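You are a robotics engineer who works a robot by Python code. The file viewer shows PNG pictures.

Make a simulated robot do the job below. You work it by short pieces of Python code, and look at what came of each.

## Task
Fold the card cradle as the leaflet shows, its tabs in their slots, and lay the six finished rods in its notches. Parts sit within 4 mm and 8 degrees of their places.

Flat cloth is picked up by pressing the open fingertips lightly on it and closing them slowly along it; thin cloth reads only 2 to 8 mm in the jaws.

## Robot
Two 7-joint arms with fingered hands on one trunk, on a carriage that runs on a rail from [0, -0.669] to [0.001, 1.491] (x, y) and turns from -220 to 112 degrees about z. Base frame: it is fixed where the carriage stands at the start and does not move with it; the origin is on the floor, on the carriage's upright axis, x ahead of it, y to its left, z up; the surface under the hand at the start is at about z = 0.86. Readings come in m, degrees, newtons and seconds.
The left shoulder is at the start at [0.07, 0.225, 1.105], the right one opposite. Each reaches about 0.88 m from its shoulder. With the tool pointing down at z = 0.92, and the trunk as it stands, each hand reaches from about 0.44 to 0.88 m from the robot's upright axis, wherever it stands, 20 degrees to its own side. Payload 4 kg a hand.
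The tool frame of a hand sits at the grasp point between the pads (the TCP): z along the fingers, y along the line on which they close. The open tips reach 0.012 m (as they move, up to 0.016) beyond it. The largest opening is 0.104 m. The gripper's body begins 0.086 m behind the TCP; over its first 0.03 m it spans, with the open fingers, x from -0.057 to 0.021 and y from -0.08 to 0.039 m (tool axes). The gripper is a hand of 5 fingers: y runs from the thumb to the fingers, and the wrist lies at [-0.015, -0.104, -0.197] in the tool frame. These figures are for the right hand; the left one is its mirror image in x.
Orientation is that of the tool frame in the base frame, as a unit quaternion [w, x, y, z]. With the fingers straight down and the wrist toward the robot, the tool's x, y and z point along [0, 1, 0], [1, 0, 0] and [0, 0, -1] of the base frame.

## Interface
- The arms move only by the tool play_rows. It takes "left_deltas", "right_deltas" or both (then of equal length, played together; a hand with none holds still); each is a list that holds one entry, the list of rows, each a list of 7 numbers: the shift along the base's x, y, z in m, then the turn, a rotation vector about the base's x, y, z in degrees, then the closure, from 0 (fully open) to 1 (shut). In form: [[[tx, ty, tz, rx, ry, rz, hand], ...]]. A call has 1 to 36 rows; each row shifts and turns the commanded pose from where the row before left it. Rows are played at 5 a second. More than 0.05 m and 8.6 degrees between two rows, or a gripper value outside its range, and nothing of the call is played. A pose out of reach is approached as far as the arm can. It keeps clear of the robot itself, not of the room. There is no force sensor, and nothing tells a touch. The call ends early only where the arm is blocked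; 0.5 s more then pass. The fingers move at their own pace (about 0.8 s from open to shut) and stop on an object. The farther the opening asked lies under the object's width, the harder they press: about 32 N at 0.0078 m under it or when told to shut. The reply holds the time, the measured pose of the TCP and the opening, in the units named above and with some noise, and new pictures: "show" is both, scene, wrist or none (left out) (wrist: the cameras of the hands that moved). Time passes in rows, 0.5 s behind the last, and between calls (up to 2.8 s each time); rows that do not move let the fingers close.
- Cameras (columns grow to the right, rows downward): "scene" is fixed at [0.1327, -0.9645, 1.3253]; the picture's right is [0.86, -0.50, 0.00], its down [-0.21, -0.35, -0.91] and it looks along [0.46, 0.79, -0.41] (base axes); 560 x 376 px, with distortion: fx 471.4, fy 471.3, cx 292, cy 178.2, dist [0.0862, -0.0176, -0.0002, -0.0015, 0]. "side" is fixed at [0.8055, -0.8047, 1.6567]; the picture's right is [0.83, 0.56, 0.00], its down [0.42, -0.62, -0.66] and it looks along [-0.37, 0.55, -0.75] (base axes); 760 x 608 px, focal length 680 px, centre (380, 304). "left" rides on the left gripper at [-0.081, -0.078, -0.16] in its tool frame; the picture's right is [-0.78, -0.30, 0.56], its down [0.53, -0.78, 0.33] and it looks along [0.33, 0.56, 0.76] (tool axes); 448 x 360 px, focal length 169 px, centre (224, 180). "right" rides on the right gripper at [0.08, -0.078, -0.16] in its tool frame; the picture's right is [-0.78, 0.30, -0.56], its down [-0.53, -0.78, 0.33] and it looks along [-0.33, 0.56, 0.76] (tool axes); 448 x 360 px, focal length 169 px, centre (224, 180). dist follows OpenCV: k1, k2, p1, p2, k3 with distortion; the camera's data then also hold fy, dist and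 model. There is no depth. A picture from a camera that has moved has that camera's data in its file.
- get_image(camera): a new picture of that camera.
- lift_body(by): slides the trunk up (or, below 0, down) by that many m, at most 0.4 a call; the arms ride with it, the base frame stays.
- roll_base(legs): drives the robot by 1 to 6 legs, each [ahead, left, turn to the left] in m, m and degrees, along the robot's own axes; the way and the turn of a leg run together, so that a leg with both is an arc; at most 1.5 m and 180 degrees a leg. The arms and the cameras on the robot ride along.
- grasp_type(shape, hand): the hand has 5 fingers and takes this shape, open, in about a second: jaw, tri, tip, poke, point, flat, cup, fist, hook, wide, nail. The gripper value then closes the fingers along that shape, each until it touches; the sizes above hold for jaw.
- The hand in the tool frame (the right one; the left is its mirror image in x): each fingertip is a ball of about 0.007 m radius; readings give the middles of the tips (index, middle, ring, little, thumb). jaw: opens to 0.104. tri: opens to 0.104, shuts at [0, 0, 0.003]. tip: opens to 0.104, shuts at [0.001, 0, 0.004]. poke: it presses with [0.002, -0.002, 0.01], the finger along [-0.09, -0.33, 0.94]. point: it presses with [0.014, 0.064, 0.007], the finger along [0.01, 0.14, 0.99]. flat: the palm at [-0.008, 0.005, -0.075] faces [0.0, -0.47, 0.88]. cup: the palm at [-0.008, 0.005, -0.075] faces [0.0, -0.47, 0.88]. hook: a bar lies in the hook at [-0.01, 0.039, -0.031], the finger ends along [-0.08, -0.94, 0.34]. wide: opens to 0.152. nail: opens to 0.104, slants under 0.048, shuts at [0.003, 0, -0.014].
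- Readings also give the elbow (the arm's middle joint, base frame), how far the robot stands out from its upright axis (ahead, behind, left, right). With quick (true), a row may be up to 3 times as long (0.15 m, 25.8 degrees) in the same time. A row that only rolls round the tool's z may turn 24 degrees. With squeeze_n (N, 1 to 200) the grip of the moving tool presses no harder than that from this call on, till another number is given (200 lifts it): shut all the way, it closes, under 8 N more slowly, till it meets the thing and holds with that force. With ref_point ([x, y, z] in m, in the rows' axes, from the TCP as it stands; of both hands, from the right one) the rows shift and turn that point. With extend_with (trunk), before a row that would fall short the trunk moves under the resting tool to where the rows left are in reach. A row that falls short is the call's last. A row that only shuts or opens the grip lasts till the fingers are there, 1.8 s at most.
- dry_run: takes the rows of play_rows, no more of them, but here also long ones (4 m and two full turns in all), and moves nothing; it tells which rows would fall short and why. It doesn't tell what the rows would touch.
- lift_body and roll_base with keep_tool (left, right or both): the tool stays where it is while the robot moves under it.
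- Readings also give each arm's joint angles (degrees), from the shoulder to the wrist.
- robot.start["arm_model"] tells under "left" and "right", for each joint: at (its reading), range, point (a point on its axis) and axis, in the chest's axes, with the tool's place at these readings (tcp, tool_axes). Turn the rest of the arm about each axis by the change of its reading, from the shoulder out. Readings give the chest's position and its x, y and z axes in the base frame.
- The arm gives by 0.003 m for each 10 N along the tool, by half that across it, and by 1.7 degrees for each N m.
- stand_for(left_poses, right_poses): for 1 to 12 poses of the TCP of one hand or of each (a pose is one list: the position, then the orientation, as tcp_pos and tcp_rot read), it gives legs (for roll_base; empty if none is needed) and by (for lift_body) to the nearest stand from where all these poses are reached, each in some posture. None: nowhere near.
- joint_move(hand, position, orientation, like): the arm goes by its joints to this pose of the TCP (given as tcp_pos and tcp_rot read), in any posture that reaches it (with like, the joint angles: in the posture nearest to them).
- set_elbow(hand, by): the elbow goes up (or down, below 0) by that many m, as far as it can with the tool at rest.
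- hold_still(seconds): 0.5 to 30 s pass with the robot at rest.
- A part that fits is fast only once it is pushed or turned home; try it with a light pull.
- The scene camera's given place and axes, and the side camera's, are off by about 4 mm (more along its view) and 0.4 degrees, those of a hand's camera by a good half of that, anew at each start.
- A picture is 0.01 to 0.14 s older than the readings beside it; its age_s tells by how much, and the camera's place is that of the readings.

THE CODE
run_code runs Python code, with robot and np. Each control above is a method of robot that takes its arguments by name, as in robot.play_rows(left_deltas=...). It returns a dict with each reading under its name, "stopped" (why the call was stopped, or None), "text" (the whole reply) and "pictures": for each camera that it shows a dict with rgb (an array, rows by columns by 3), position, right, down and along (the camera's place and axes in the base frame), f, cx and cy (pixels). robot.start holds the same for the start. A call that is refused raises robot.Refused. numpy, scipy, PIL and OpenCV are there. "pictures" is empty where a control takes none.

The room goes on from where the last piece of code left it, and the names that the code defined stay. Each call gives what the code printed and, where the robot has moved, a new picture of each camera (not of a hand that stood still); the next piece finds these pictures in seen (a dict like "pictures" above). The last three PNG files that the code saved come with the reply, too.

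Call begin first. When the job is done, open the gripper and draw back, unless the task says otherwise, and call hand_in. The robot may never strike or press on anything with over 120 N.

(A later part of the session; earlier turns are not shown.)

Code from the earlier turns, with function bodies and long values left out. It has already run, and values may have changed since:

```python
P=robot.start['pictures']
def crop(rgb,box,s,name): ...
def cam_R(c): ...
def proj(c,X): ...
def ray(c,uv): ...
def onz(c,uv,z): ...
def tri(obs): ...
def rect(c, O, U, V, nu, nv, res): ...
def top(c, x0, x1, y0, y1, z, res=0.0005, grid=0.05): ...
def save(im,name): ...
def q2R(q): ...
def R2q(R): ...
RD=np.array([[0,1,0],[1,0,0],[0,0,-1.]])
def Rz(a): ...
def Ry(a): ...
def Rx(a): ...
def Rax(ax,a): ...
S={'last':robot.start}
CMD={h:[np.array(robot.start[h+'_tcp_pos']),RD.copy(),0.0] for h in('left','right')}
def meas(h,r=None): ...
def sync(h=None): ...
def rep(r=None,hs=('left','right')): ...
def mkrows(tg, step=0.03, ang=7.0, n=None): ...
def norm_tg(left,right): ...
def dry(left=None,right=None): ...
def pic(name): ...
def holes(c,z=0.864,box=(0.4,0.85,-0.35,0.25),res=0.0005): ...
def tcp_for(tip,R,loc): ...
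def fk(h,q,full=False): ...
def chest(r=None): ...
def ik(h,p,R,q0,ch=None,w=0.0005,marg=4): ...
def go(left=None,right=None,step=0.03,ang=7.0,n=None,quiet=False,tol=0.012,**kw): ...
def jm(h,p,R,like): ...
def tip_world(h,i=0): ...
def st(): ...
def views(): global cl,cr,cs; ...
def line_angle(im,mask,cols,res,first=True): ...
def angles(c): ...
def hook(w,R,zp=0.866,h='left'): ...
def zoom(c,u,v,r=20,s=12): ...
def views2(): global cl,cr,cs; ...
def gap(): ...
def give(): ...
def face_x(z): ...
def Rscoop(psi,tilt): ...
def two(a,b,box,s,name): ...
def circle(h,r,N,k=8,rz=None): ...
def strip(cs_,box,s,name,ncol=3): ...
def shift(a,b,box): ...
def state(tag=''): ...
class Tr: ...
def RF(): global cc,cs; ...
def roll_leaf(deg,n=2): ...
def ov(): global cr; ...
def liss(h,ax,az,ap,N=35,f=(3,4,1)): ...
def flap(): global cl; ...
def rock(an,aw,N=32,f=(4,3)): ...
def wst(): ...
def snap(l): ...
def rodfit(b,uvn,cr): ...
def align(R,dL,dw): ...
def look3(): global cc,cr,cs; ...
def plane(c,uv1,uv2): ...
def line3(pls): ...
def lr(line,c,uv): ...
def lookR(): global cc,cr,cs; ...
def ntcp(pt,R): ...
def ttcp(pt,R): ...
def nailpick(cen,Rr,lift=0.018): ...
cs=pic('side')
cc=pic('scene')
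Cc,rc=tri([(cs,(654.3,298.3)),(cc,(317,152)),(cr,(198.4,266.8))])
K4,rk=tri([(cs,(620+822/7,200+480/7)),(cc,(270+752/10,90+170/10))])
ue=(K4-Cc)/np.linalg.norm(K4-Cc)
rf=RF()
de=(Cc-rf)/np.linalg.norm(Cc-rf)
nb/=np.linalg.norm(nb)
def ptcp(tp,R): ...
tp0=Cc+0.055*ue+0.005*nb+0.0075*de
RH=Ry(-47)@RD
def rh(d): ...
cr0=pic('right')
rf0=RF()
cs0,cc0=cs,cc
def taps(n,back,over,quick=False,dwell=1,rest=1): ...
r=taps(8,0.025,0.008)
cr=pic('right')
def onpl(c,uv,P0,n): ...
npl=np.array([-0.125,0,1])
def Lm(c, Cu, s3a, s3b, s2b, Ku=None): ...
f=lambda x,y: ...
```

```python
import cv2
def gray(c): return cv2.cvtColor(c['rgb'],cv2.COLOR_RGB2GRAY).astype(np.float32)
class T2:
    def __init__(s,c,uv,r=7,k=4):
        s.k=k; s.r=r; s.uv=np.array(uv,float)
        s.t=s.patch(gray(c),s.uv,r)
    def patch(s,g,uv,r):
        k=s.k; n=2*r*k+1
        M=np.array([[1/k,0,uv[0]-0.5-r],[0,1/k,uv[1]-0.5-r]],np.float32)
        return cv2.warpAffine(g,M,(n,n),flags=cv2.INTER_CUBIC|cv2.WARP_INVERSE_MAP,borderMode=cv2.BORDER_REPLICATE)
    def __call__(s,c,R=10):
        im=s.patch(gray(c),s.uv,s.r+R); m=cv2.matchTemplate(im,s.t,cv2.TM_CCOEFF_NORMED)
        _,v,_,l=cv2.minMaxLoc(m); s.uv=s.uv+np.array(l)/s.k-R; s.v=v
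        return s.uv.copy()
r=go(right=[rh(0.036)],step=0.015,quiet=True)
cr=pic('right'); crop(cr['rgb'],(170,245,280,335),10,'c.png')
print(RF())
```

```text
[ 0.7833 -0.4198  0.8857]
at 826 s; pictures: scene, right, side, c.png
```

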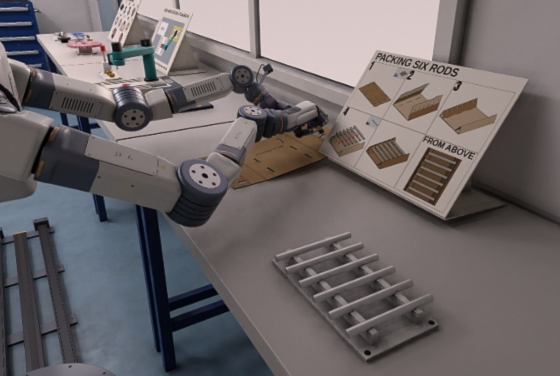

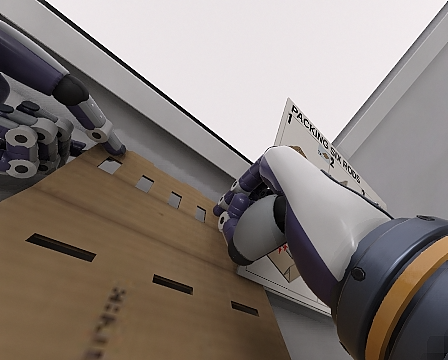

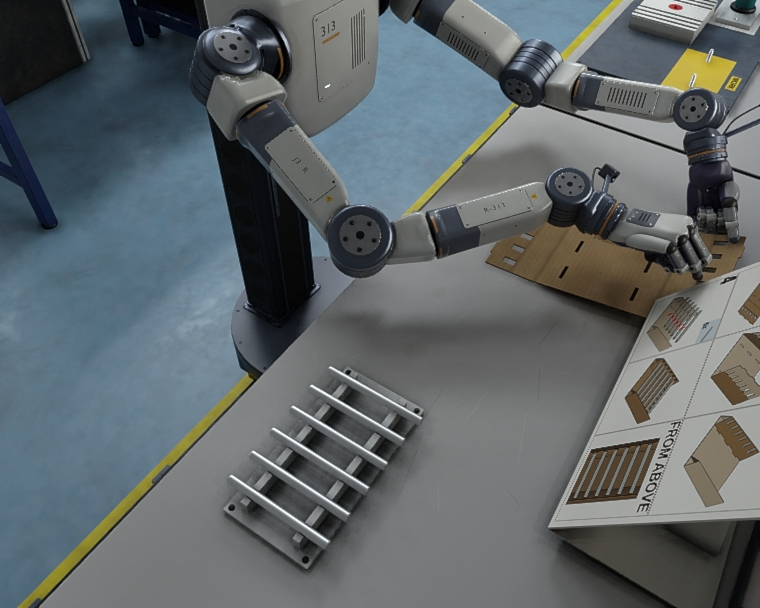

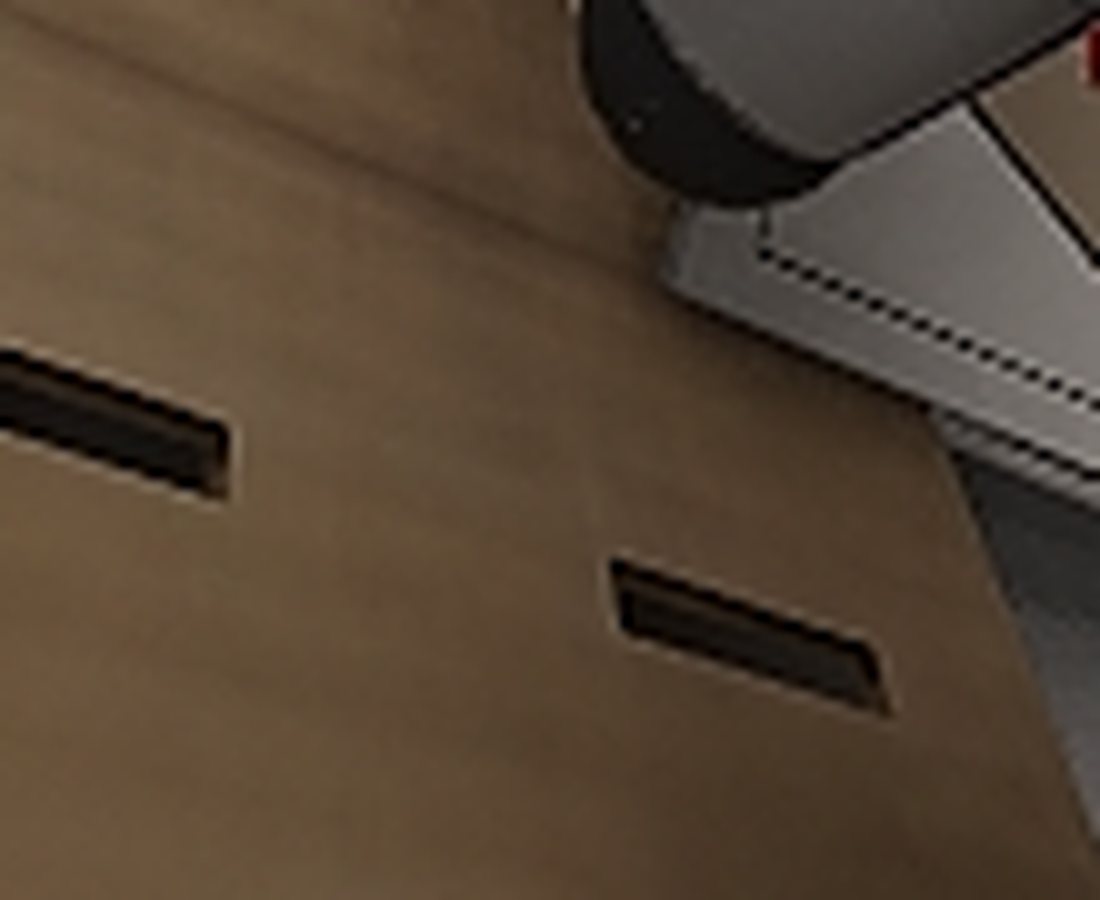

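```python
kC=T2(cr,(237.0,274.0),4); k3a=T2(cr,(231.2,301.0),6); k3b=T2(cr,(257.6,309.6),6); k2b=T2(cr,(192.8,287.4),7)
def Lnow():
    global cr
    cr=pic('right')
    a=kC(cr,6),k3a(cr),k3b(cr),k2b(cr)
    o,Cp=Lm(cr,*a)
    return round(float((o[0]+o[1])/2),2),Cp,round(min(kC.v,k3a.v,k3b.v,k2b.v),2)
print(Lnow(),Lnow())
for k in range(5):
    r=taps(9,0.036,0.012); print(k,Lnow(),RF(),give()[0],r['time_s'])
    if r['stopped']: break
crop(cr['rgb'],(170,245,280,335),10,'c.png')
```

```text
(0.3, array([ 7.686e-01, -3.000e-04,  8.870e-01]), 1.0) (0.3, array([ 7.686e-01, -3.000e-04,  8.870e-01]), 1.0)
0 (-0.1, array([ 0.7696, -0.0013,  0.8875]), 0.95) [ 0.783  -0.4204  0.8869] -1.0 833.8
1 (0.15, array([7.686e-01, 1.000e-04, 8.857e-01]), 0.97) [ 0.7825 -0.4213  0.886 ] 1.6 841.5
2 (-0.55, array([ 0.7699, -0.0028,  0.8859]), 0.96) [ 0.7835 -0.4217  0.8873] 1.4 849.2
3 (-0.2, array([ 0.7677, -0.0029,  0.8863]), 0.96) [ 0.7827 -0.4221  0.8853] -1.2 857.0
4 (-0.2, array([ 0.7685, -0.0029,  0.885 ]), 0.96) [ 0.7837 -0.4228  0.886 ] 0.0 864.7
at 865 s; pictures: scene, side, c.png
```

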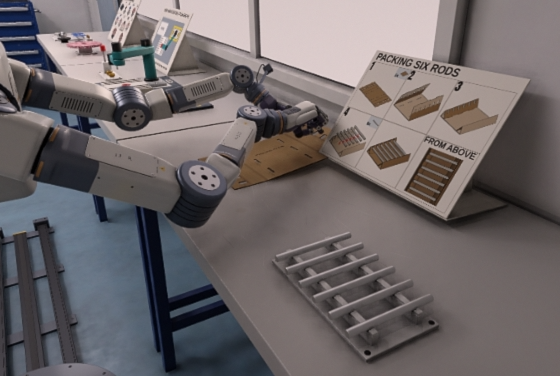

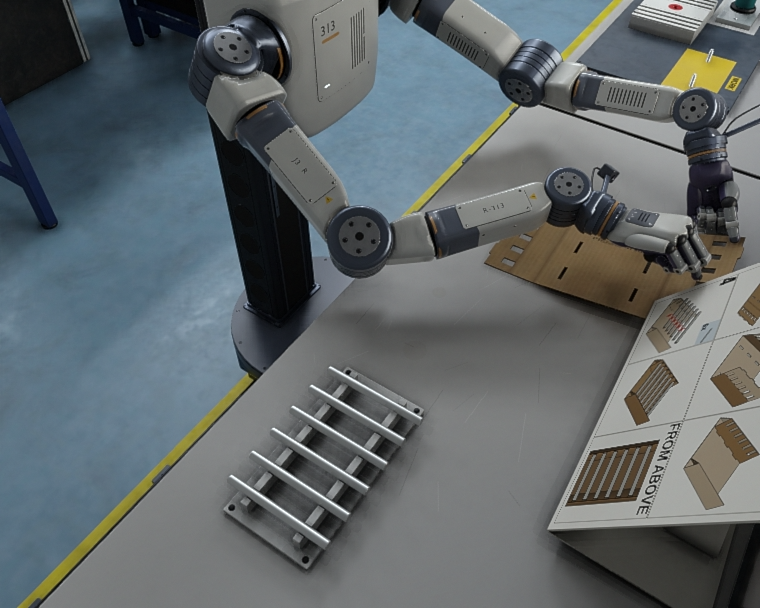

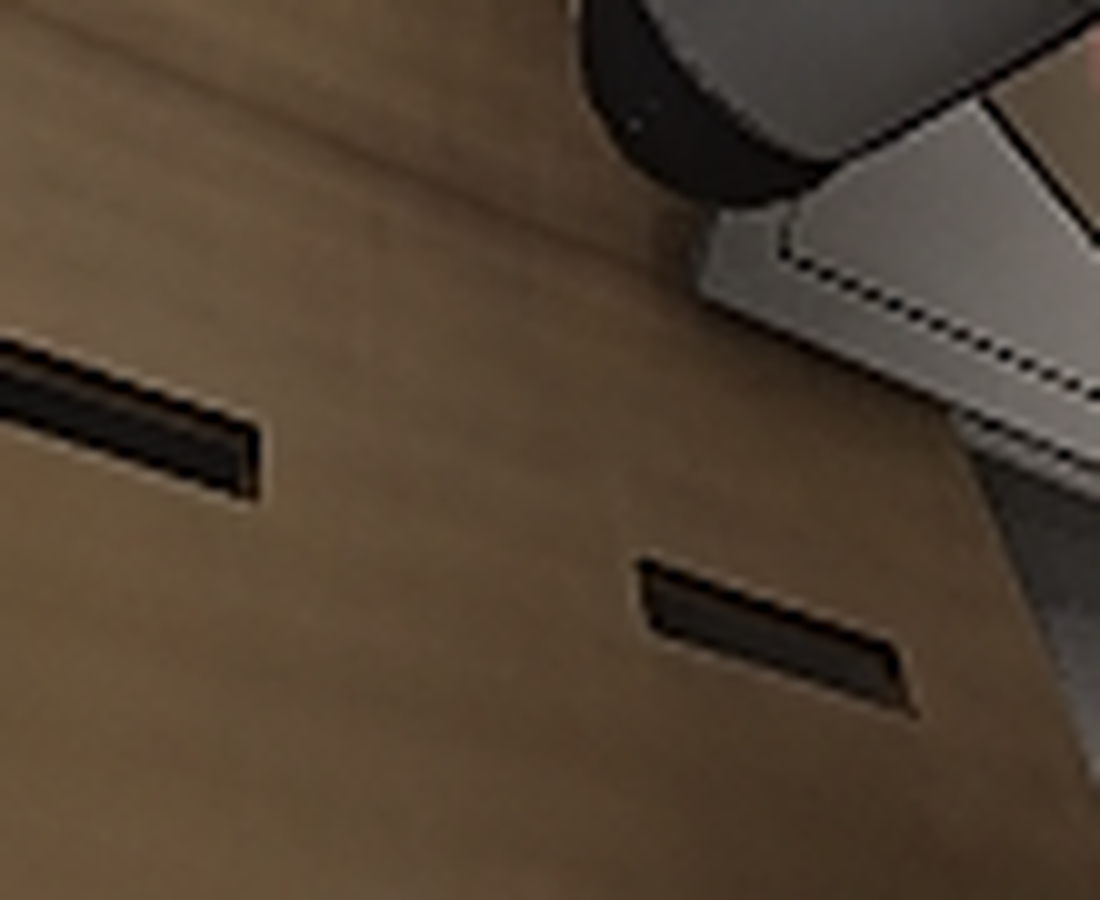

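```python
r=go(right=[(ptcp(tp0+0.036*de+np.array([-0.05,0,0.04]),RH),RH,0.0),(np.array([0.55,0.0,1.0]),Ry(-20)@RD,0.0)],step=0.03)
cs=pic('side');cc=pic('scene')
crop(cs['rgb'],(520,430,760,608),4.5,'a.png')
crop(cc['rgb'],(410,130,560,260),7,'b.png')
crop(P['scene']['rgb'],(410,130,560,260),7,'c.png')
```

```text
right p [ 0.5511 -0.0016  0.9979] err mm [ 1.1 -1.6 -2.1] rot err [0.1 0.3 0.1] w 0.0 q [62.1, 28.2, -50.5, 125.1, 22.7, -104.8, 59.2] elb [0.3456, -0.2829, 0.971]
t 867.1 stopped None chest [-0.0001, 0.0905, 1.1043]
at 867 s; pictures: scene, right, side, a.png, b.png, c.png
```

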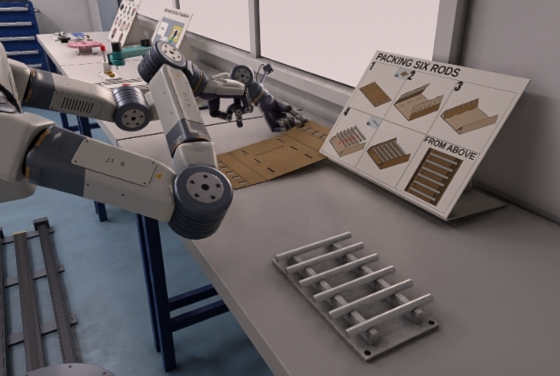

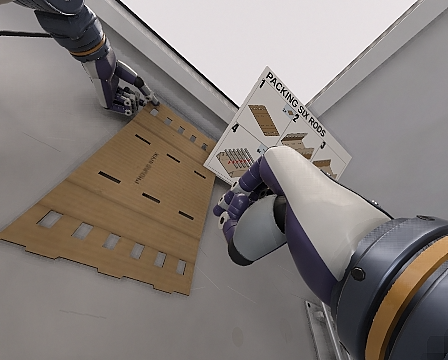

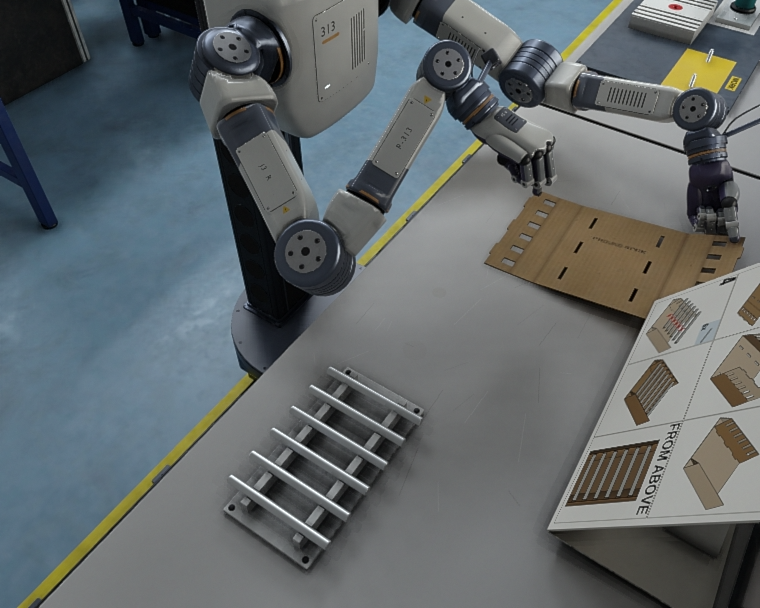

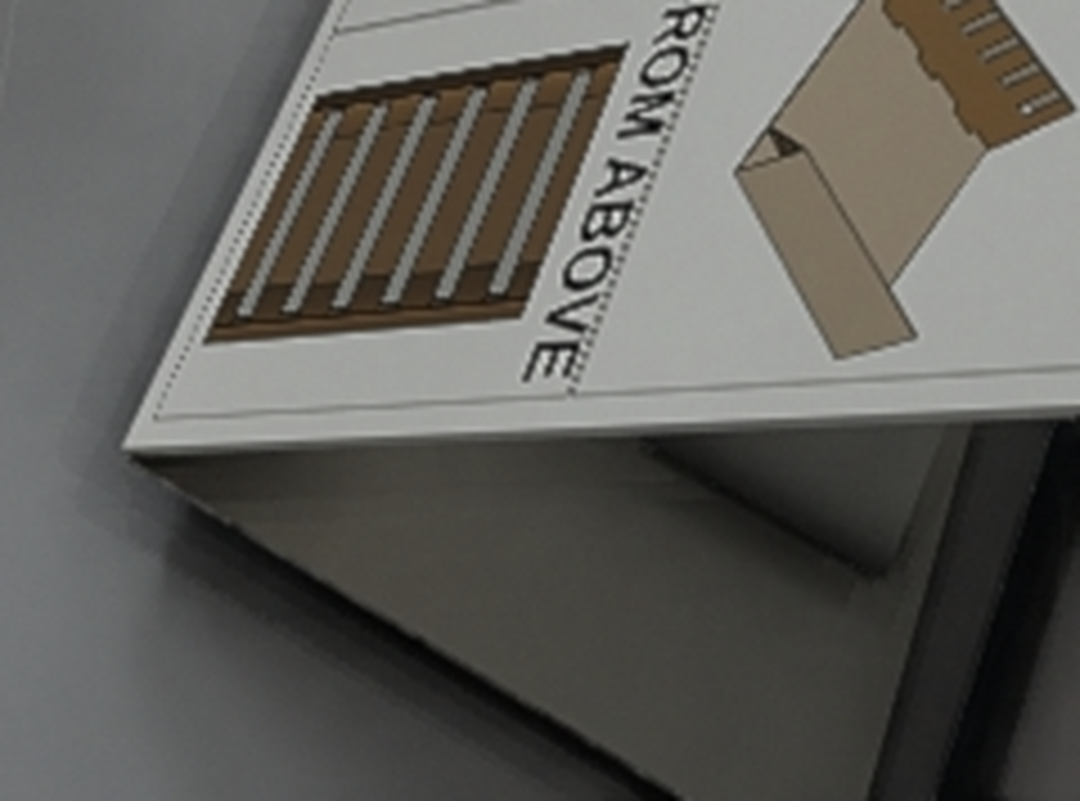

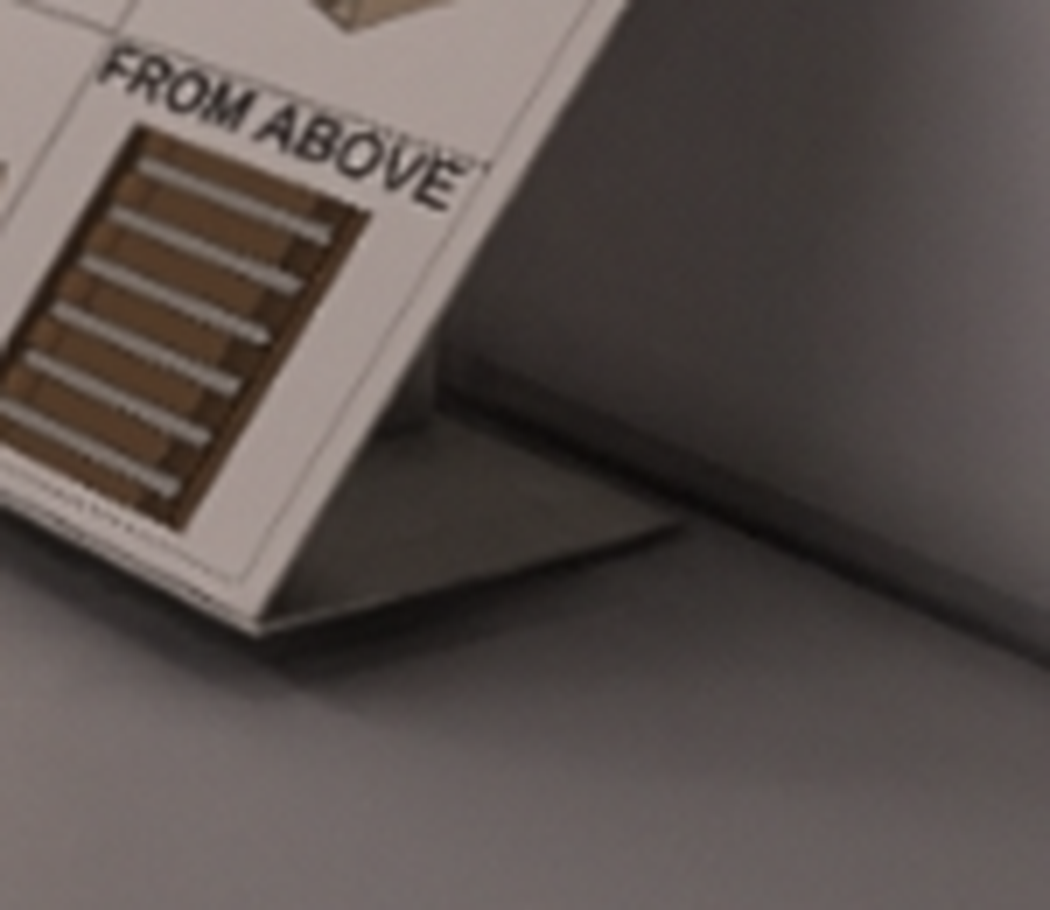

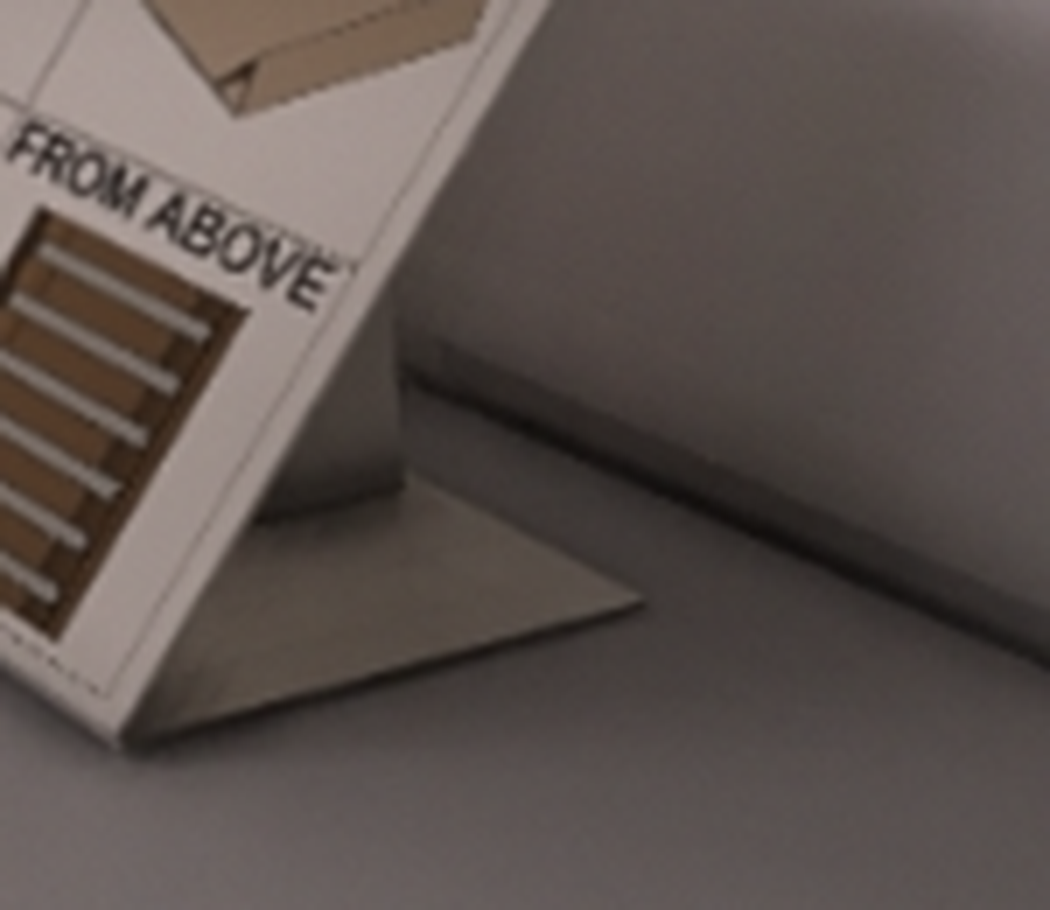

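```python
cr=pic('right')
print('upstand',np.round(onz(cc,(507,202),0.86),3),np.round(onz(cc,(560,225.5),0.86),3),np.round(onz(cs,(729,608),0.86),3),np.round(onz(cs,(753,524),0.86),3))
print('rear corner',np.round(onz(cc,(508.6,205),0.863),3),np.round(onz(cs,(520+870/4.5,608),0.863),3),np.round(onz(cs,(520+975/4.5,430+425/4.5),0.863),3))
for uv in [(48,219),(82,231),(112,241),(137,251),(160,259),(181,267)]: print(np.round(onz(cr,uv,0.8615),4))
im=top(cr,0.46,0.66,-0.08,0.22,0.8625,res=0.0003,grid=0.02)
try:
    save(im,'a.png')
except Exception as e: print(e,type(im))
```

```text
upstand [ 0.988 -0.407  0.86 ] [ 0.989 -0.522  0.86 ] [ 0.992 -0.38   0.86 ] [ 0.989 -0.265  0.86 ]
rear corner [ 0.973 -0.421  0.863] [ 0.977 -0.392  0.863] [ 0.972 -0.278  0.863]
[0.5318 0.1492 0.8615]
[0.5339 0.1127 0.8615]
[0.5366 0.0765 0.8615]
[0.5371 0.0414 0.8615]
[0.5392 0.0063 0.8615]
[ 0.5403 -0.0297  0.8615]
at 867 s; pictures: a.png
```

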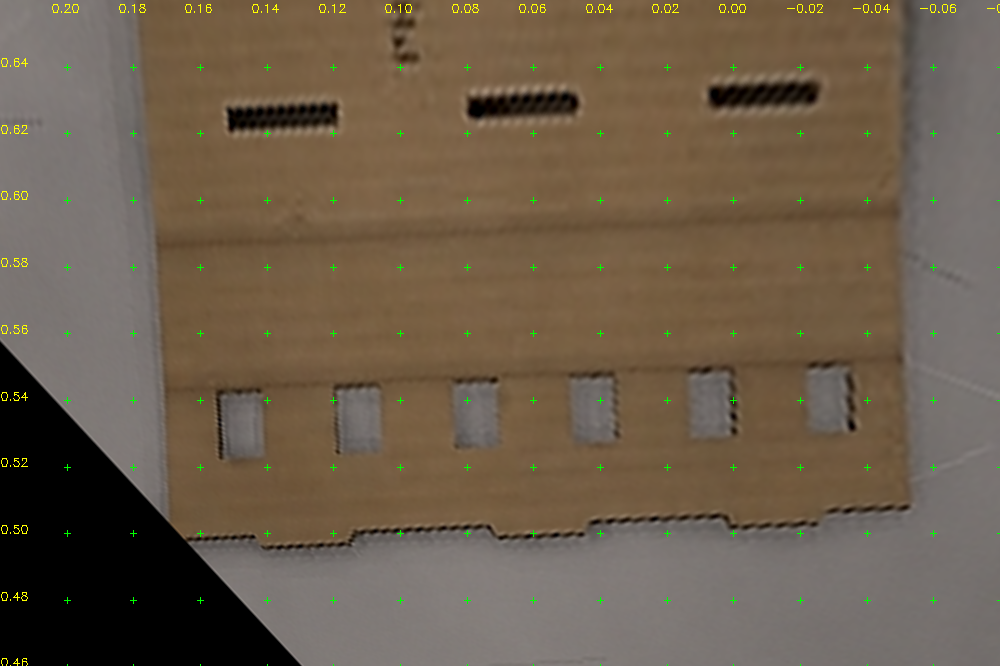

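```python
RV=Ry(-20)@RD
W0=np.array([0.5375,0.0415,0.8665])
r=go(right=[(ptcp(W0+np.array([0,0,0.03]),RV),RV,0.0),(ptcp(W0+np.array([0,0,0.008]),RV),RV,0.0)],step=0.03)
r=go(right=[(ptcp(W0+np.array([0,0,-0.001]),RV),RV,0.0)],step=0.004)
print(np.round(tip_world('right',0),4),RF())
PL0=CMD['left'][0].copy(); RL0=CMD['left'][1].copy()
def rotp(p,c,deg):
    return c+Rz(deg)@(p-c)
W1=W0+np.array([0,0,-0.002])
for an in (2,3.5,5):
    r=go(left=(PL0,Rz(an)@RL0,1.0),right=(ptcp(rotp(W1,PL0,an),RV),RV,0.0),step=0.005,quiet=True)
    print(an,np.round(tip_world('right',0),4),RF(),give())
cr=pic('right')
crop(cs['rgb'],(520,430,760,608),4.5,'a.png')
crop(cc['rgb'],(410,130,560,260),7,'b.png')
crop(cr['rgb'],(100,100,340,320),4.5,'c.png')
```

```text
right p [0.5383 0.04   0.8748] err mm [ 1.8  0.5 -2.5] rot err [0.1 0.4 0.1] w 0.0 q [50.6, 26.7, -64.1, 122.9, 5.9, -96.0, 67.6] elb [0.3159, -0.2712, 0.9141]
t 868.6 stopped None chest [0.0011, 0.0907, 1.1047]
right p [0.5389 0.0402 0.8694] err mm [2.4 0.7 1.1] rot err [0.3 0.1 0.1] w 0.0 q [49.8, 26.9, -64.4, 122.6, 5.0, -95.0, 67.9] elb [0.3155, -0.2711, 0.9105]
t 869.3 stopped None chest [0.0007, 0.0907, 1.1048]
[0.54   0.0421 0.8663] [ 0.7837 -0.4228  0.8859]
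2 [0.541  0.0355 0.8665] [ 0.7921 -0.4246  0.8855] (np.float64(-4.5), array([-2.3, -1.4,  0.4]), array([0.5, 3.1, 1.4]))
3.5 [0.5412 0.0288 0.8662] [ 0.7986 -0.4266  0.8806] (np.float64(-6.1), array([-3.7, -2.4, -1.6]), array([-2.7,  3.7,  1.9]))
5 [0.5435 0.0231 0.8657] [ 0.8067 -0.4297  0.8746] (np.float64(-11.6), array([-4.3, -5.4, -4.2]), array([-2.3,  6.2,  1.7]))
at 872 s; pictures: scene, right, left, side, a.png, b.png, c.png
```

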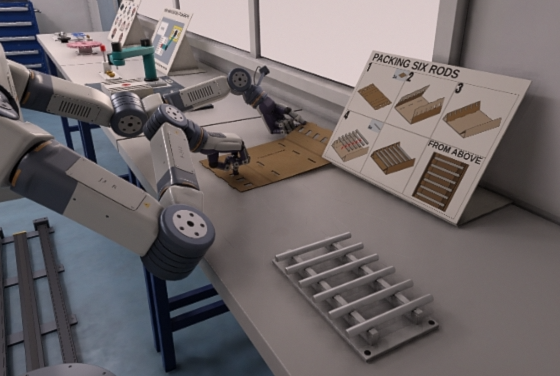

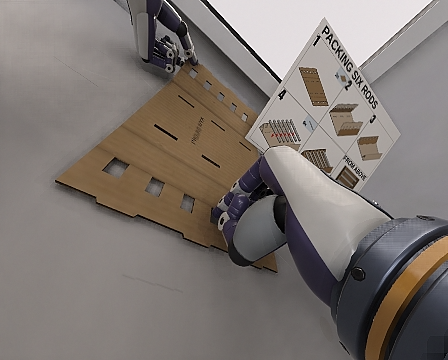

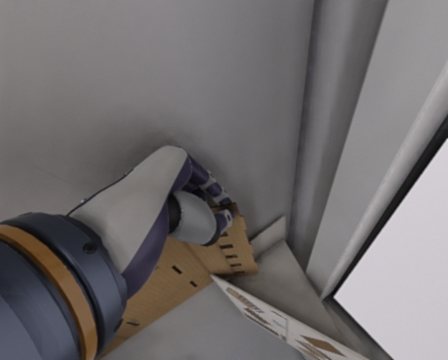

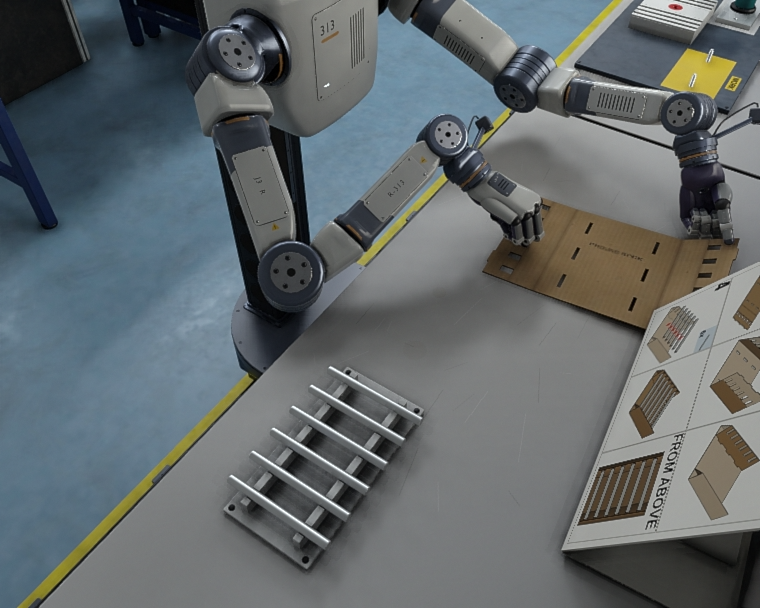

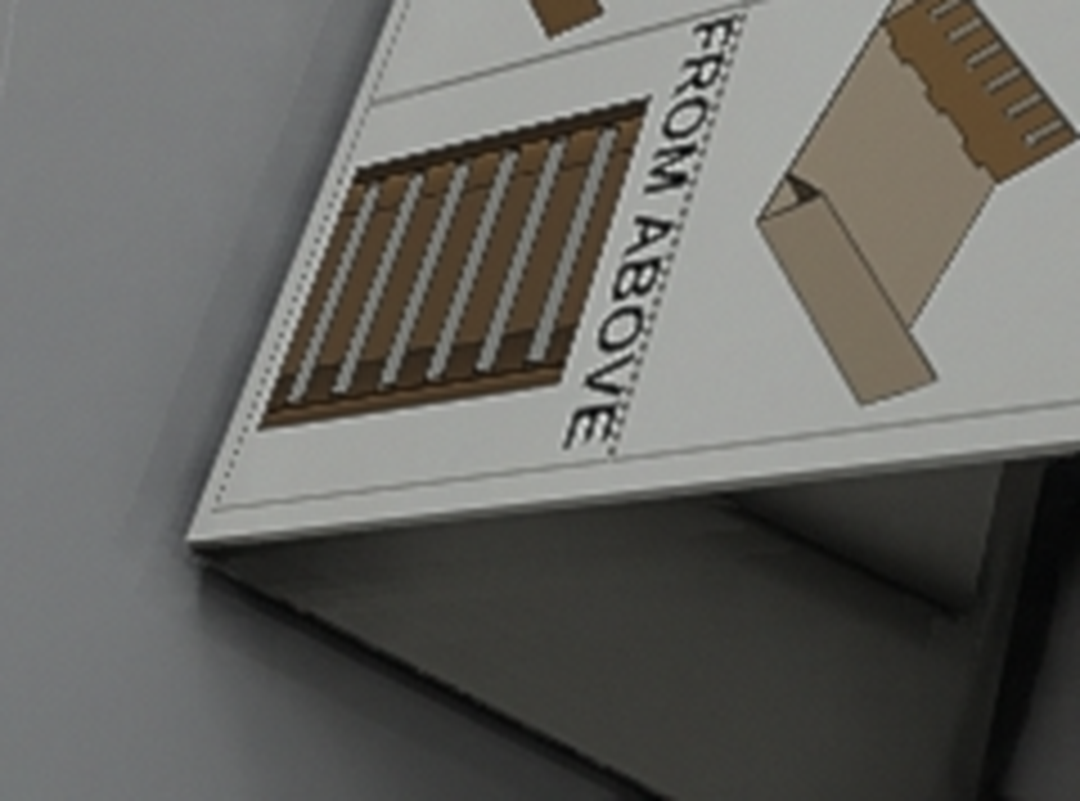

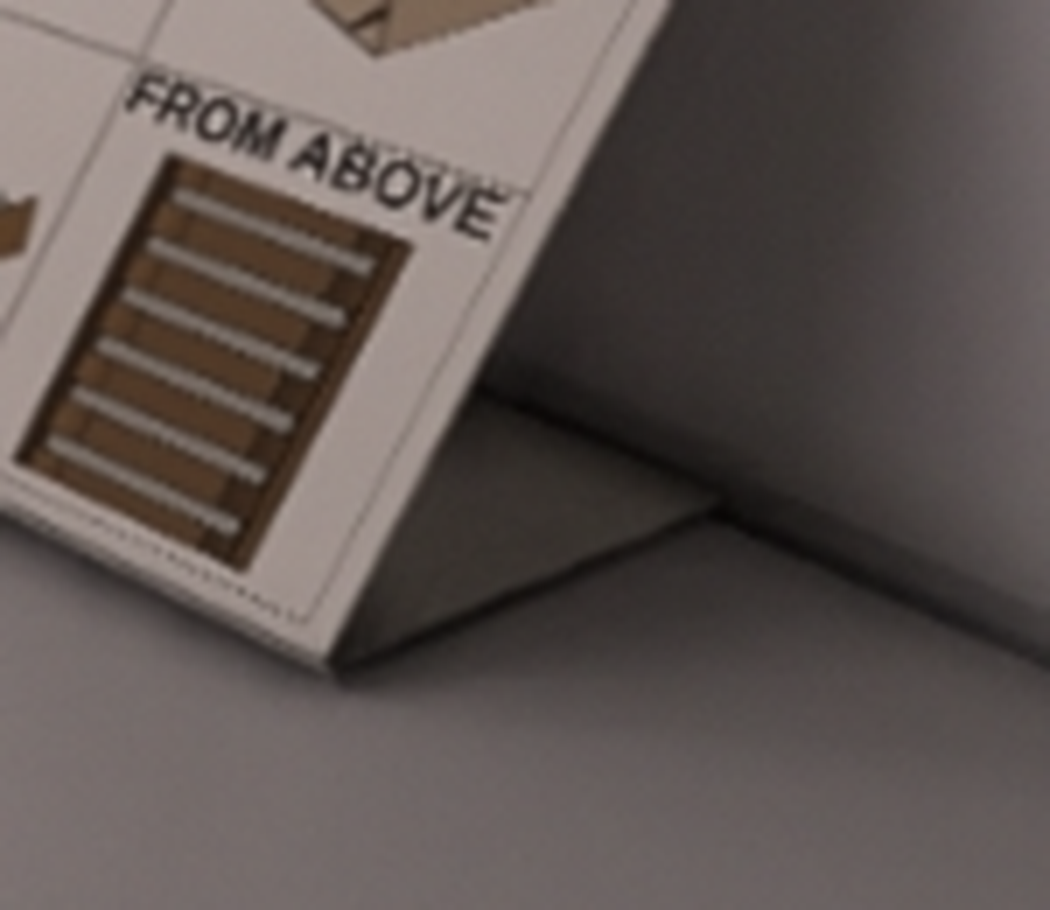

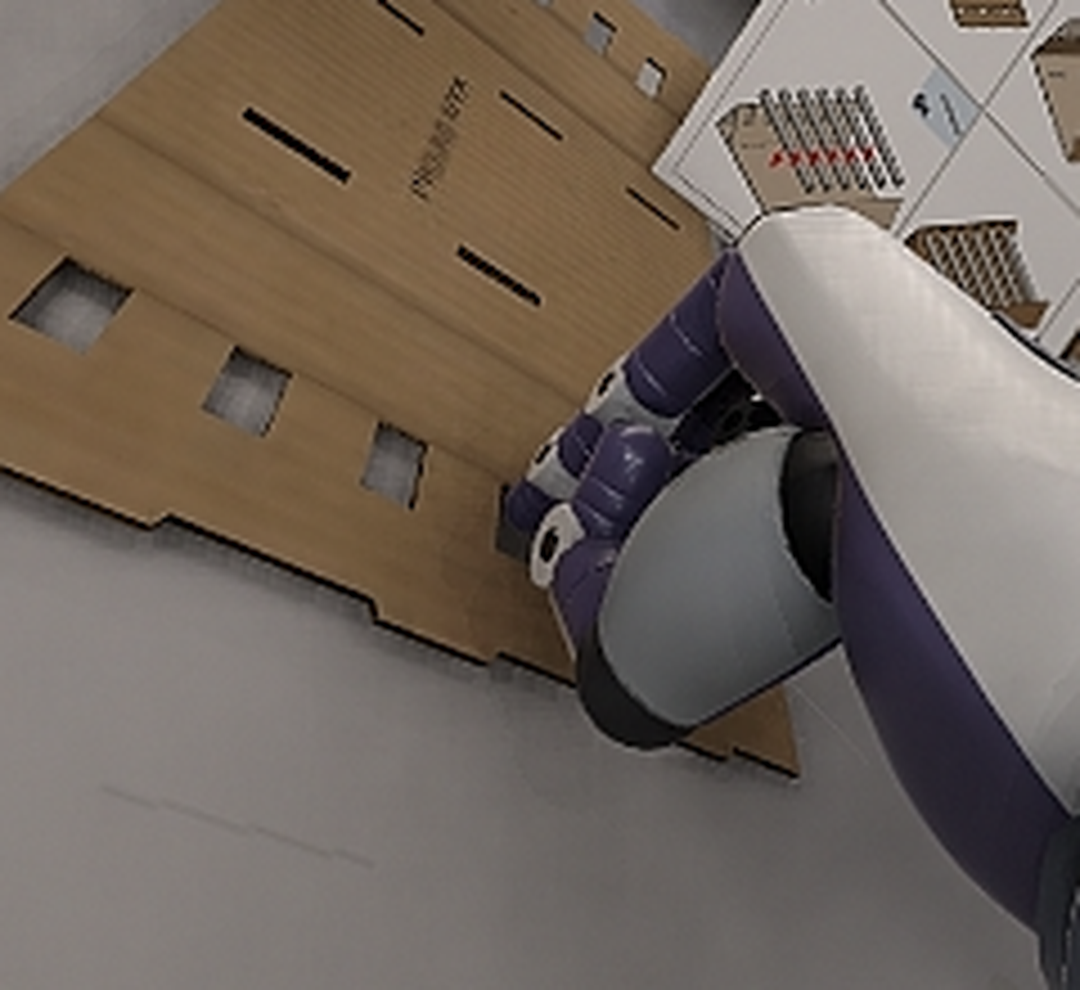

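```python
rf,rr=tri([(cs,(561.8,550.2)),(cc,(457.4,224.6))]);print('RF',np.round(rf,4),np.round(rr,1))
print('rear',np.round(onz(cc,(513.6,201),0.864),4))
crop(cs['rgb'],(600,220,760,360),7,'a.png')
crop(cc['rgb'],(270,100,380,190),10,'b.png')
im=top(cr,0.46,0.86,-0.10,0.22,0.8625,res=0.0004,grid=0.02); save(im,'c.png')
print(S['last']['left_fingertips'],S['last']['right_fingertips'])
rep()
```

```text
RF [ 0.8101 -0.4303  0.8682] [[-0.1  2. ]
 [-1.  -0.7]]
rear [ 0.9963 -0.4154  0.864 ]
[[-0.0016, 0.0052, 0.0021], [0.0076, -0.0023, -0.0583], [0.0257, -0.0038, -0.0658], [0.0364, -0.0058, -0.0694], [0.0012, -0.0066, 0.0]] [[0.0026, -0.004, 0.0021], [-0.009, -0.005, -0.0471], [-0.0245, -0.007, -0.0547], [-0.0379, -0.009, -0.0606], [0.0054, -0.004, -0.0413]]
left p [0.8277 0.1655 0.9049] err mm [-4.3 -5.4 -4.2] rot err [-0.5  0.4 -0.6] w 0.0077 q [60.8, 6.1, -20.5, 47.2, 46.0, -62.0, 119.5] elb [0.3753, 0.3463, 0.9562]
right p [0.5466 0.0205 0.869 ] err mm [-2.3  6.2  1.7] rot err [0.9 0.3 0.7] w 0.0 q [49.2, 30.5, -62.4, 122.6, 7.2, -91.0, 66.8] elb [0.3055, -0.2913, 0.917]
t 872.3 stopped None chest [-0.0022, 0.0902, 1.1046]
at 872 s; pictures: a.png, b.png, c.png
```

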